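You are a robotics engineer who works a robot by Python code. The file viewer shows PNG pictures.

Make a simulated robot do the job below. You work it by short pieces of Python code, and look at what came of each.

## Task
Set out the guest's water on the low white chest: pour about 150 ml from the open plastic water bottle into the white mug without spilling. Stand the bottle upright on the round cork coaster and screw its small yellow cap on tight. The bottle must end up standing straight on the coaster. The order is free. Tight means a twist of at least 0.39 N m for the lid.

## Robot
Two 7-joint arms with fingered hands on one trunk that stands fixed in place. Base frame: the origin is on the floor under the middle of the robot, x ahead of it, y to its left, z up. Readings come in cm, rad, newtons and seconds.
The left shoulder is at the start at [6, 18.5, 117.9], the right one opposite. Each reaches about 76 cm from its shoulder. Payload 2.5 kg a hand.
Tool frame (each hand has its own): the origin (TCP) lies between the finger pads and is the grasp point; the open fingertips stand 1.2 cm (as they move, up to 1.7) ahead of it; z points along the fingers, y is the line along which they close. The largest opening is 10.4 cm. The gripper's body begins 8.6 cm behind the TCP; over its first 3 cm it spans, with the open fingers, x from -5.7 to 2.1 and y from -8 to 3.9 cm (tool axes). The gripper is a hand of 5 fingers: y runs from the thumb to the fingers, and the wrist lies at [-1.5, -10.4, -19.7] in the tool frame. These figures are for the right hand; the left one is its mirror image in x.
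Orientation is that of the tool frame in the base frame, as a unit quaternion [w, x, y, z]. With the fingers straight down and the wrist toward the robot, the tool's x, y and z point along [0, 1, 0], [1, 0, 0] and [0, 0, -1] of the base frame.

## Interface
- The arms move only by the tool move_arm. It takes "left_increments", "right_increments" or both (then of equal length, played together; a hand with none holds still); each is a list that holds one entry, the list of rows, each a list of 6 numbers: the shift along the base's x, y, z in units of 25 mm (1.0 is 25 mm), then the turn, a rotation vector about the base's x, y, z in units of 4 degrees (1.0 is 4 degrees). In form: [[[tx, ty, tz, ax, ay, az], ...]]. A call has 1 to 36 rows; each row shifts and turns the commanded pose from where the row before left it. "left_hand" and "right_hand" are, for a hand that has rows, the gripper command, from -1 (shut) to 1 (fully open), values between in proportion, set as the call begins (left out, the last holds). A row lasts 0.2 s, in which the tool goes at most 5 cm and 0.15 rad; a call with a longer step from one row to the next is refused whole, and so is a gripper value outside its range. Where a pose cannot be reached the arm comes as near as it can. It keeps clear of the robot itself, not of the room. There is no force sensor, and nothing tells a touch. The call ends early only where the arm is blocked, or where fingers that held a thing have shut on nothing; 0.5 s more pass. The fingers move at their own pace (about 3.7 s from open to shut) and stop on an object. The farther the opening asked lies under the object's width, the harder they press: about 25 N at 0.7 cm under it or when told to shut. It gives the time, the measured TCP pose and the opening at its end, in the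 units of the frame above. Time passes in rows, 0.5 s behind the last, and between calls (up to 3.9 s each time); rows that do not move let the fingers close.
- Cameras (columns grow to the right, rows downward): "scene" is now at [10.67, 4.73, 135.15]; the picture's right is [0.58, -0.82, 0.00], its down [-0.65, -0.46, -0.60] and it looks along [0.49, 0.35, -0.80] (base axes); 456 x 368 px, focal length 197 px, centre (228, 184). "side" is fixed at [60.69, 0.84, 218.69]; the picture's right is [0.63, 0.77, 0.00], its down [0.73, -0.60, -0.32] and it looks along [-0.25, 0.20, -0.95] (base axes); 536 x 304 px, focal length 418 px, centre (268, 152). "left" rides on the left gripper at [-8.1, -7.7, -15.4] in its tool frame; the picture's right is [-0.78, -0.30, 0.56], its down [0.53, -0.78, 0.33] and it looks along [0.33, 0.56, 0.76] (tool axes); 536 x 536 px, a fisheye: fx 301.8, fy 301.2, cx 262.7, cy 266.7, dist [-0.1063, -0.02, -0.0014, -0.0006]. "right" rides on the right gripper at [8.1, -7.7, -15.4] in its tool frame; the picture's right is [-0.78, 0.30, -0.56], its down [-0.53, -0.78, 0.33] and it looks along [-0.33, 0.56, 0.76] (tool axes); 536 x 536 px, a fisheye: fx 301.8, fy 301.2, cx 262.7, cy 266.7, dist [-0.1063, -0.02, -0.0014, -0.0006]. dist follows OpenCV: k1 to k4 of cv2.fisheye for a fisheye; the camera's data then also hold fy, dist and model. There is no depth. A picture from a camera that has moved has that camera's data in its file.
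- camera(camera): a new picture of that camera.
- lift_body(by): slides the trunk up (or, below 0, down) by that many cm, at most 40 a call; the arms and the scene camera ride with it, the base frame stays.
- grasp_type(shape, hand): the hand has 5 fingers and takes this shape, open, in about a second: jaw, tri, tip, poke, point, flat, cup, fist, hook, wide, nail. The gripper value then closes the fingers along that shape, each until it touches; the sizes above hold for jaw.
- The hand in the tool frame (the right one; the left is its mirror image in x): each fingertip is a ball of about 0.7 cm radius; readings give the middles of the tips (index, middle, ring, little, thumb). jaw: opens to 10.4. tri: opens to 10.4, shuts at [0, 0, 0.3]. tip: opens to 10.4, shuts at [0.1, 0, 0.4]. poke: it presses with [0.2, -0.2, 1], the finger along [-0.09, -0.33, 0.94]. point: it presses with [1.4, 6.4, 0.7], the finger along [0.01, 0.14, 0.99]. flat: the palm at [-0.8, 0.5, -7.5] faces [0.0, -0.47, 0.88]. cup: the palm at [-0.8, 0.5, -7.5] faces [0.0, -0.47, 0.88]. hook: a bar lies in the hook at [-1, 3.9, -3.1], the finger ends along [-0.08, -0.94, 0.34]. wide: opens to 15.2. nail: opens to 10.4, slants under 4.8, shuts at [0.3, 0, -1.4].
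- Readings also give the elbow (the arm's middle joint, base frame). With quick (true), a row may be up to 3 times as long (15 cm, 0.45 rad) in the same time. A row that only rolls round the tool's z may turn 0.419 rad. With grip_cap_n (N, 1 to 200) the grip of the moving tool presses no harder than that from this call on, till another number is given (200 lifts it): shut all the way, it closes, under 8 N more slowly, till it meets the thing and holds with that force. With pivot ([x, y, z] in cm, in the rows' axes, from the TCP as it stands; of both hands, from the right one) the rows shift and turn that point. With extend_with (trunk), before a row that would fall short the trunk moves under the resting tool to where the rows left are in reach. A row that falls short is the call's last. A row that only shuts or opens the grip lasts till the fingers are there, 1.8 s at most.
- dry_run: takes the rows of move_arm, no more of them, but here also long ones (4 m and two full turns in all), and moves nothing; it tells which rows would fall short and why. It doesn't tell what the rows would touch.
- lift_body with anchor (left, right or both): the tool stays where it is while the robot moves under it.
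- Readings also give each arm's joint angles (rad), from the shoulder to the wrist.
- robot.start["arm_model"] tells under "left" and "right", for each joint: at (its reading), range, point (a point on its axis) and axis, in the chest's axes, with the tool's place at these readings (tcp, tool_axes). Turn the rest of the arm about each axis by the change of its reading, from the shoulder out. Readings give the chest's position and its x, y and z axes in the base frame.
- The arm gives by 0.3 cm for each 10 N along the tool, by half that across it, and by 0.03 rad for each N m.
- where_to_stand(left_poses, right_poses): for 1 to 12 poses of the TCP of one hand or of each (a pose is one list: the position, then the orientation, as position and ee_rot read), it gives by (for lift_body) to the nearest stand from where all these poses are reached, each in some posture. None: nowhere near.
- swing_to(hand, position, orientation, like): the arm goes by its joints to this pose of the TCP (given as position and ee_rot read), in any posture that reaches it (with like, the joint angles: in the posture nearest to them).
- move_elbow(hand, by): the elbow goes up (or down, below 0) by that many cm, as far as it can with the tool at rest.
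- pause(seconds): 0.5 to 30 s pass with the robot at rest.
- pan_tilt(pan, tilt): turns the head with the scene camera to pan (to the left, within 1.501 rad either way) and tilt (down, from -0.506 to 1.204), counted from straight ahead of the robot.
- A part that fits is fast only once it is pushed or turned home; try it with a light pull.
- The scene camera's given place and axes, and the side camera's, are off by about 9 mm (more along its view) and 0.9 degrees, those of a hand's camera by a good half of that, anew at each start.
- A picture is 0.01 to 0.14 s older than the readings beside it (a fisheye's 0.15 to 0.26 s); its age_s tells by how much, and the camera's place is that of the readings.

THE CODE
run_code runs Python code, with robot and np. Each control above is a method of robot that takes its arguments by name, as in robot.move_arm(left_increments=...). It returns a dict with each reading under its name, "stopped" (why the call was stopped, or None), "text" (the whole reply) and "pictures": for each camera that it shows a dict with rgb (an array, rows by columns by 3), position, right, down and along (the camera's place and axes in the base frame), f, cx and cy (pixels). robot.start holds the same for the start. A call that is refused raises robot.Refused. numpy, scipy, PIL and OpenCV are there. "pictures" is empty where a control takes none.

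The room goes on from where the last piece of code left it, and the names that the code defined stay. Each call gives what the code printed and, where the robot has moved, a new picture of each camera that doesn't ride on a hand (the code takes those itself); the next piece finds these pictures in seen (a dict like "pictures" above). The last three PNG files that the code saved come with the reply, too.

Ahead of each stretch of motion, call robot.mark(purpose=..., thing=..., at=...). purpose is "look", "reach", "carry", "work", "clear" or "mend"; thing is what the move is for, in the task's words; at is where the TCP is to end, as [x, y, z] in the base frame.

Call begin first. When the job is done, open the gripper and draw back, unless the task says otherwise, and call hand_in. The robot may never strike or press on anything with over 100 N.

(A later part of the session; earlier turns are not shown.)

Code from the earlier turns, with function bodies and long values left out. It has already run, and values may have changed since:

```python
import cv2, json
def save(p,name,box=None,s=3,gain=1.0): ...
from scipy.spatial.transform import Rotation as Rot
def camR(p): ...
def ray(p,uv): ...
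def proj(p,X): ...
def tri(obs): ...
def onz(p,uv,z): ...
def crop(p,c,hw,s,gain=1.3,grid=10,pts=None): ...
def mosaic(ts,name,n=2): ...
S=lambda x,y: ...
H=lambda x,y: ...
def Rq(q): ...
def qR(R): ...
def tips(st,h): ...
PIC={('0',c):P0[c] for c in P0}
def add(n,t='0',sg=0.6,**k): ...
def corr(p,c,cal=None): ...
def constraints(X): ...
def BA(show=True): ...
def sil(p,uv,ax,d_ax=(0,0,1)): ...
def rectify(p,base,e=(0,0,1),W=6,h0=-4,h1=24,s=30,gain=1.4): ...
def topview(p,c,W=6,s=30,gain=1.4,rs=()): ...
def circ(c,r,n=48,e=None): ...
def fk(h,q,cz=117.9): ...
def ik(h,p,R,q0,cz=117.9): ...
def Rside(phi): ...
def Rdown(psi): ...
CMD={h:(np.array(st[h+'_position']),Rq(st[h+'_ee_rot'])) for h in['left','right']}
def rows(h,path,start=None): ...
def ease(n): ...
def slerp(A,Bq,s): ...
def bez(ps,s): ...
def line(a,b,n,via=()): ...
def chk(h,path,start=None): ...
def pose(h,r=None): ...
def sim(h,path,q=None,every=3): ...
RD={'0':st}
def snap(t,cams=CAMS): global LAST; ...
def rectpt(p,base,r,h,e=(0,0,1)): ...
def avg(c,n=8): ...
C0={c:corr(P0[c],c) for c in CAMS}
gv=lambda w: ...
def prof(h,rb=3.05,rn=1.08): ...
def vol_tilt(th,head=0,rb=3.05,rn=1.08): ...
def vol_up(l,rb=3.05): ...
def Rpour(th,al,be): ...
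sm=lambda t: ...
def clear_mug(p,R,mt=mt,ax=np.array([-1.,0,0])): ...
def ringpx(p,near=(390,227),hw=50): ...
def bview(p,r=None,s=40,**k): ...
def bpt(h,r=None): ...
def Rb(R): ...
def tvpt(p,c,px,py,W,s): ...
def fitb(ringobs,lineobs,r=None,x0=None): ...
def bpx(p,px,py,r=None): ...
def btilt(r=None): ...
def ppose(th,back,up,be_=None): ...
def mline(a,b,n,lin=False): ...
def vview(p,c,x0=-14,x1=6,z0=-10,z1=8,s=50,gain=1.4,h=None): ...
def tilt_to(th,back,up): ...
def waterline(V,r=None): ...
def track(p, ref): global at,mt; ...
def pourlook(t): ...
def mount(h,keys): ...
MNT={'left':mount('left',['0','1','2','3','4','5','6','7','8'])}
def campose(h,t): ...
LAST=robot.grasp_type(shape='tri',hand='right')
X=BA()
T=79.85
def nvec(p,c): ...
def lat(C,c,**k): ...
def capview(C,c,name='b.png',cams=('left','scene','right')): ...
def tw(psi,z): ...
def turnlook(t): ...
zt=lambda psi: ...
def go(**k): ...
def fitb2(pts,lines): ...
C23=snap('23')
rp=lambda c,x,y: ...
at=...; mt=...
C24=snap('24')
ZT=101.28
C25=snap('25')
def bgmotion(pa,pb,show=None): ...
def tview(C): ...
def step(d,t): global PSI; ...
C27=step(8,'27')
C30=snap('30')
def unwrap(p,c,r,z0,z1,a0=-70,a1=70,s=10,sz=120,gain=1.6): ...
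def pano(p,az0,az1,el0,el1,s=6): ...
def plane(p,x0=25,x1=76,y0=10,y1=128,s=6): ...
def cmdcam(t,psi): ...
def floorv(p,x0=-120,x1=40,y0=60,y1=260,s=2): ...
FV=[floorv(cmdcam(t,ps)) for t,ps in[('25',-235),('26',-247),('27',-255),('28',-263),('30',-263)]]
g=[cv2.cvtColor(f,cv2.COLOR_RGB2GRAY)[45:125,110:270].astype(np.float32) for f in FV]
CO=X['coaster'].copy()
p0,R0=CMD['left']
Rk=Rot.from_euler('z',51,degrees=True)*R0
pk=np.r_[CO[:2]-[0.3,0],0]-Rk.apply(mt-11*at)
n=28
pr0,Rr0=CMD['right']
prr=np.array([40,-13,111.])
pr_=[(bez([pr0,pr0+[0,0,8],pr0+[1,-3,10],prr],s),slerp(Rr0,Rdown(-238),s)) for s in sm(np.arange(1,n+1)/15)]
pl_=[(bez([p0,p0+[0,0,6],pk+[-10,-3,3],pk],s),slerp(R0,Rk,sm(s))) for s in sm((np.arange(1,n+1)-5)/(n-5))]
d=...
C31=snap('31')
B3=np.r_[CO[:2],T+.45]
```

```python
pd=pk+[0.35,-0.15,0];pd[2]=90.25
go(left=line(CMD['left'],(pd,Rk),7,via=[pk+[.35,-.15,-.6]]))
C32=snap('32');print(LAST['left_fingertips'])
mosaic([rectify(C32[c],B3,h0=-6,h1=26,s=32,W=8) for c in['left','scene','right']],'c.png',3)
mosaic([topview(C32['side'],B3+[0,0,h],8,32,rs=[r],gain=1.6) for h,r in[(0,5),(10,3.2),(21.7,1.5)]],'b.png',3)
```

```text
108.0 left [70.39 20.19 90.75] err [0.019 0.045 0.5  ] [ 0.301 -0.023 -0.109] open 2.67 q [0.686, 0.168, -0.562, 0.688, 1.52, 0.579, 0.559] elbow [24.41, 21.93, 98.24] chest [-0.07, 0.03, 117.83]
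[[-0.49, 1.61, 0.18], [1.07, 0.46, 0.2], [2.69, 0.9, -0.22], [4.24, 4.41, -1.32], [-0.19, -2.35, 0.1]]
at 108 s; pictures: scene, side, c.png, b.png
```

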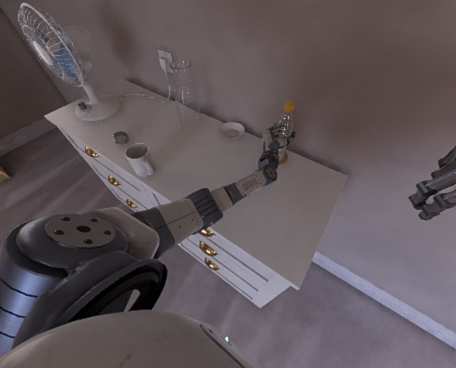

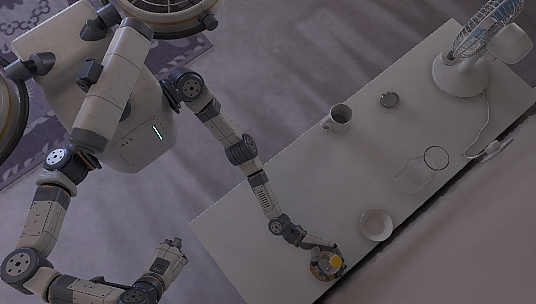

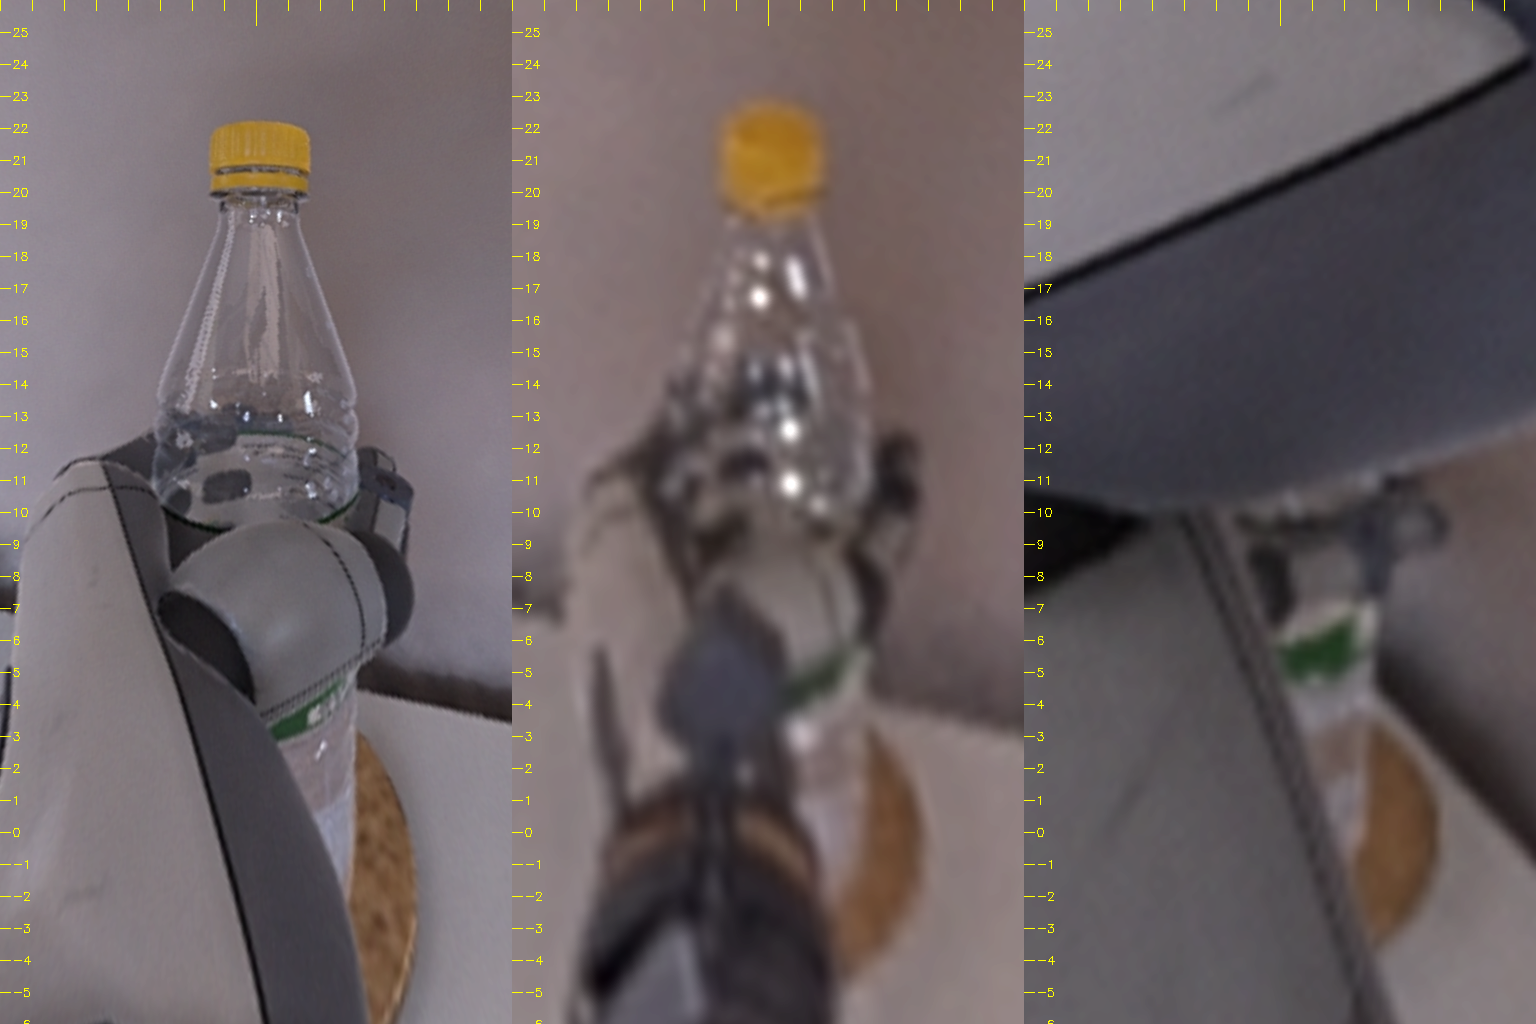

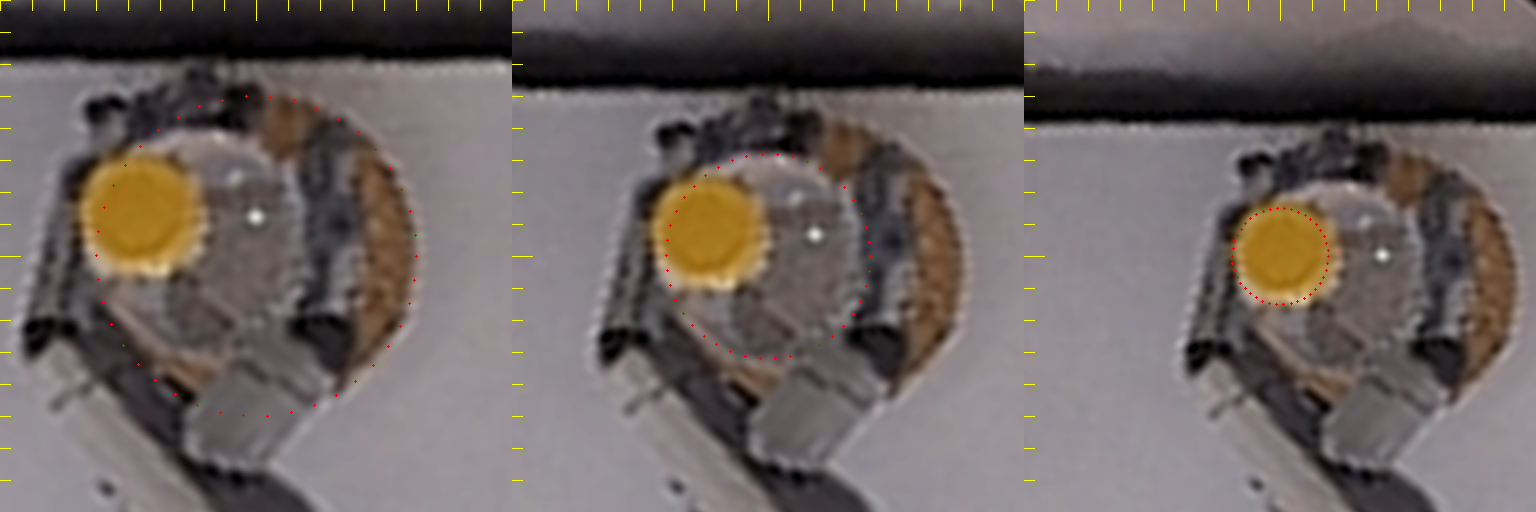

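```python
zl=Rk.apply([0,0,1]);zl[2]=0;zl/=np.linalg.norm(zl)
pe=pd-15*zl+[0,0,7]
robot.mark(purpose='clear',thing='plastic water bottle',at=pe.tolist())
go(left=[CMD['left']],left_hand=gv(8.6))
print(LAST['left_fingertips']);assert LAST['left_opening']>7.8
go(left=line(CMD['left'],(pe,Rk),12,via=[pd-9*zl+[0,0,1]]),left_hand=gv(9.3))
C33=snap('33')
mosaic([rectify(C33[c],B3,h0=-6,h1=26,s=32,W=8) for c in['left','scene']],'c.png',2)
mosaic([topview(C33['side'],B3+[0,0,h],8,32,rs=[r],gain=1.6) for h,r in[(0,5),(6.7,3.05),(21.7,1.5)]],'b.png',3)
a=C33['side']['rgb'];b=C0['side']['rgb'];save(np.vstack([b[:,170:],a[:,170:]]),'a.png',None,2.5,1.6)
```

```text
109.5 left [70.32 20.11 90.42] err [-0.051 -0.035  0.17 ] [ 0.02  -0.213 -0.368] open 8.85 q [0.695, 0.162, -0.579, 0.656, 1.497, 0.593, 0.609] elbow [24.43, 21.79, 98.27] chest [0.03, -0.01, 117.89]
[[-0.56, 4.97, 0.42], [1.14, 4.97, 0.4], [2.67, 5.09, -0.02], [4.34, 5.75, -1.95], [0.05, -6.06, 0.09]]
112.3 left [56.3  25.58 97.36] err [-0.067  0.061  0.11 ] [-0.127 -0.107 -0.193] open 9.35 q [0.066, 0.517, -0.291, 1.794, 2.206, 0.646, -0.204] elbow [9.53, 31.4, 94.28] chest [0.03, -0.01, 117.88]
at 112 s; pictures: scene, side, c.png, b.png, a.png
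```

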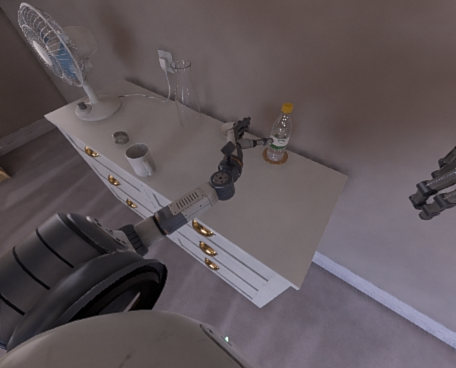

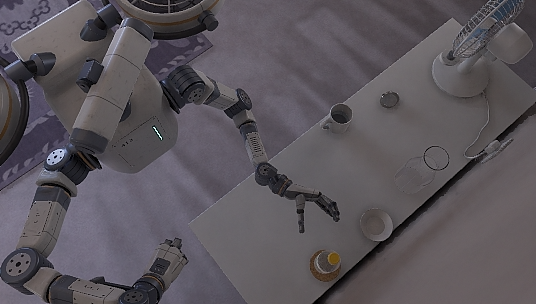

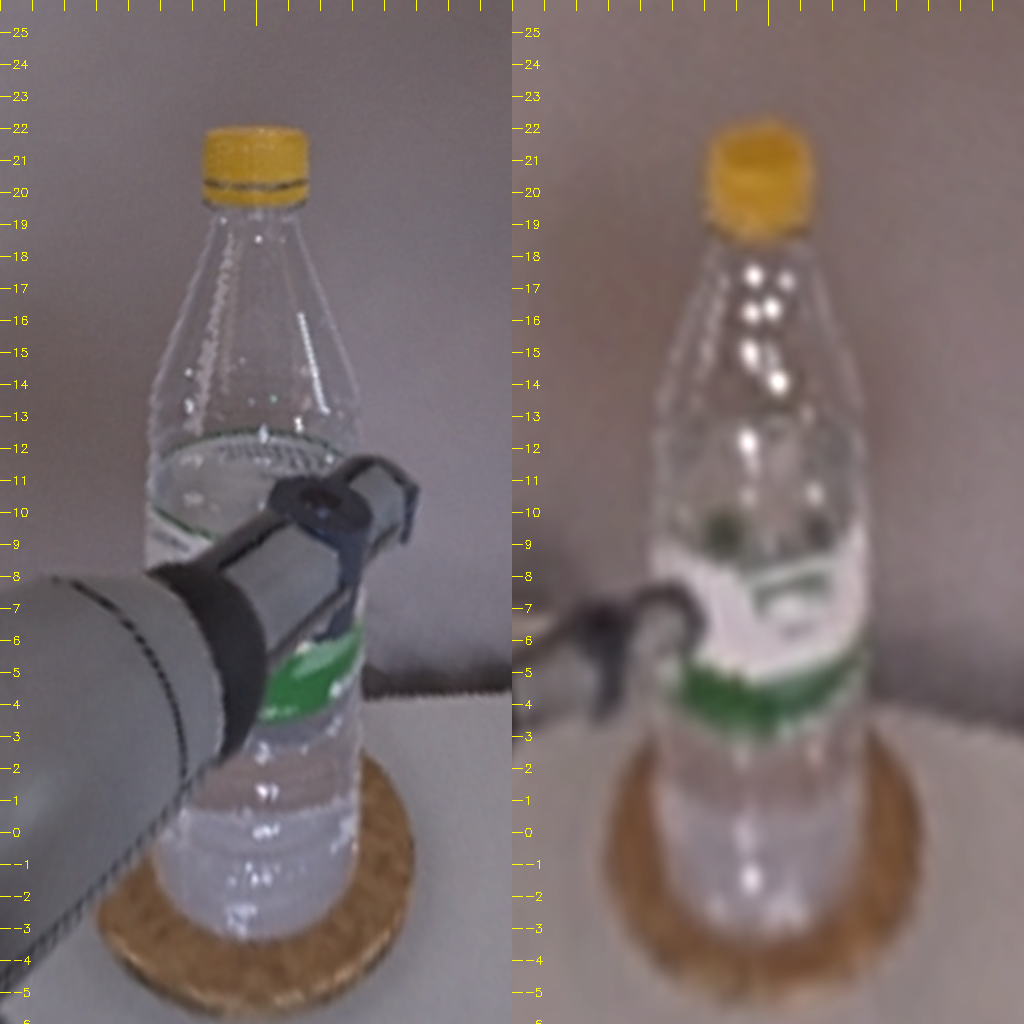

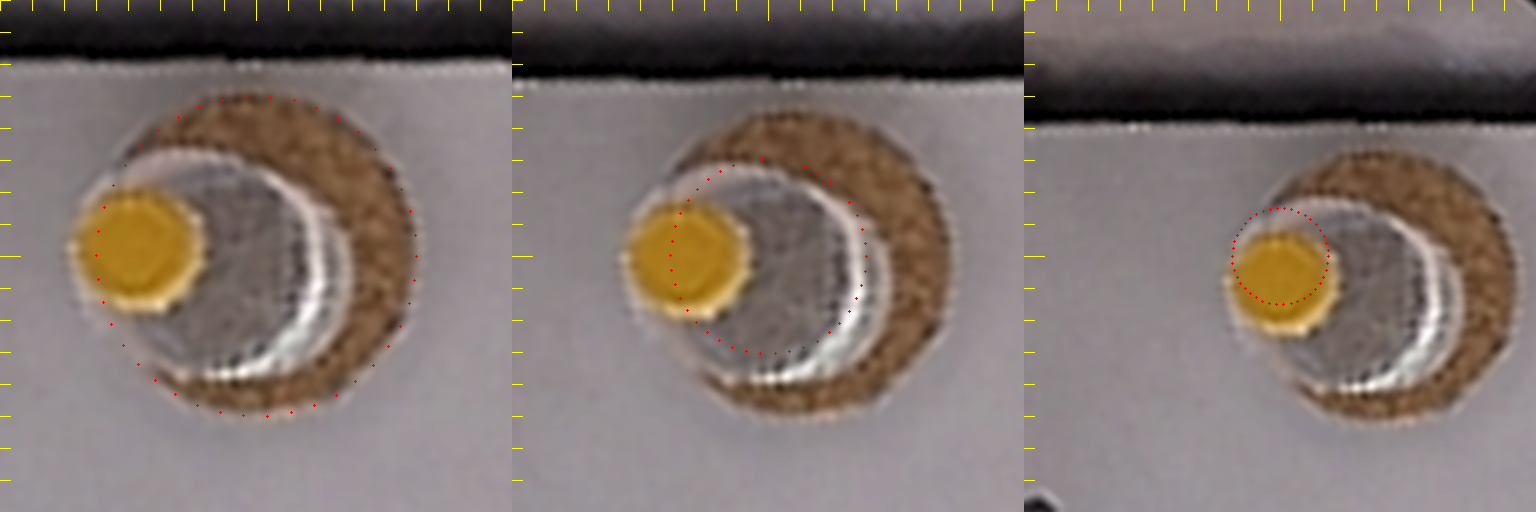

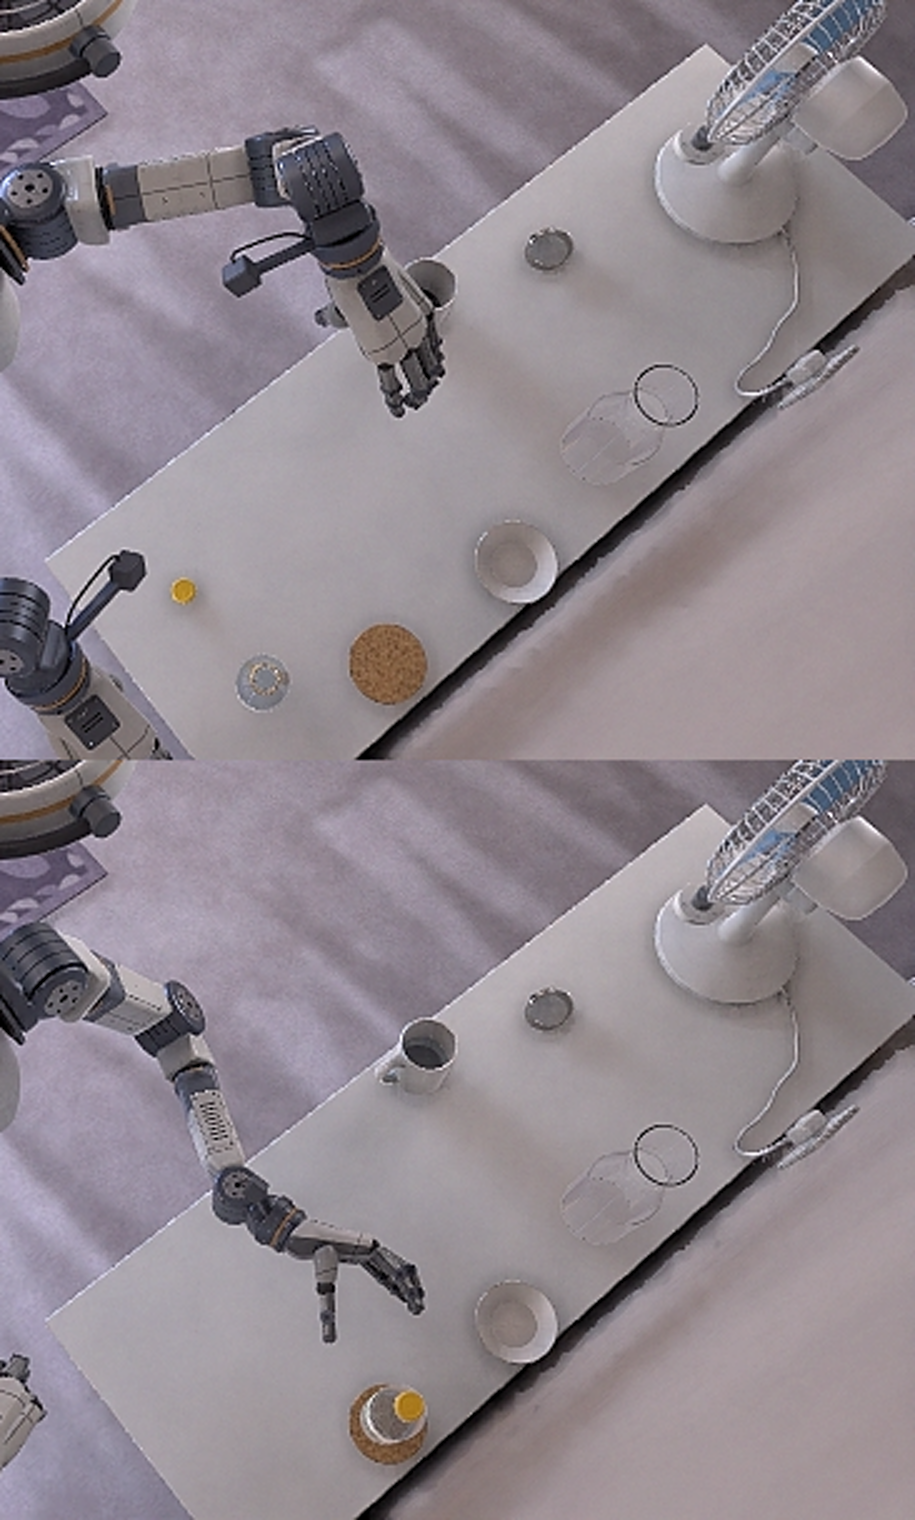

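Request:
hand_in()

```text
Handed in.
```

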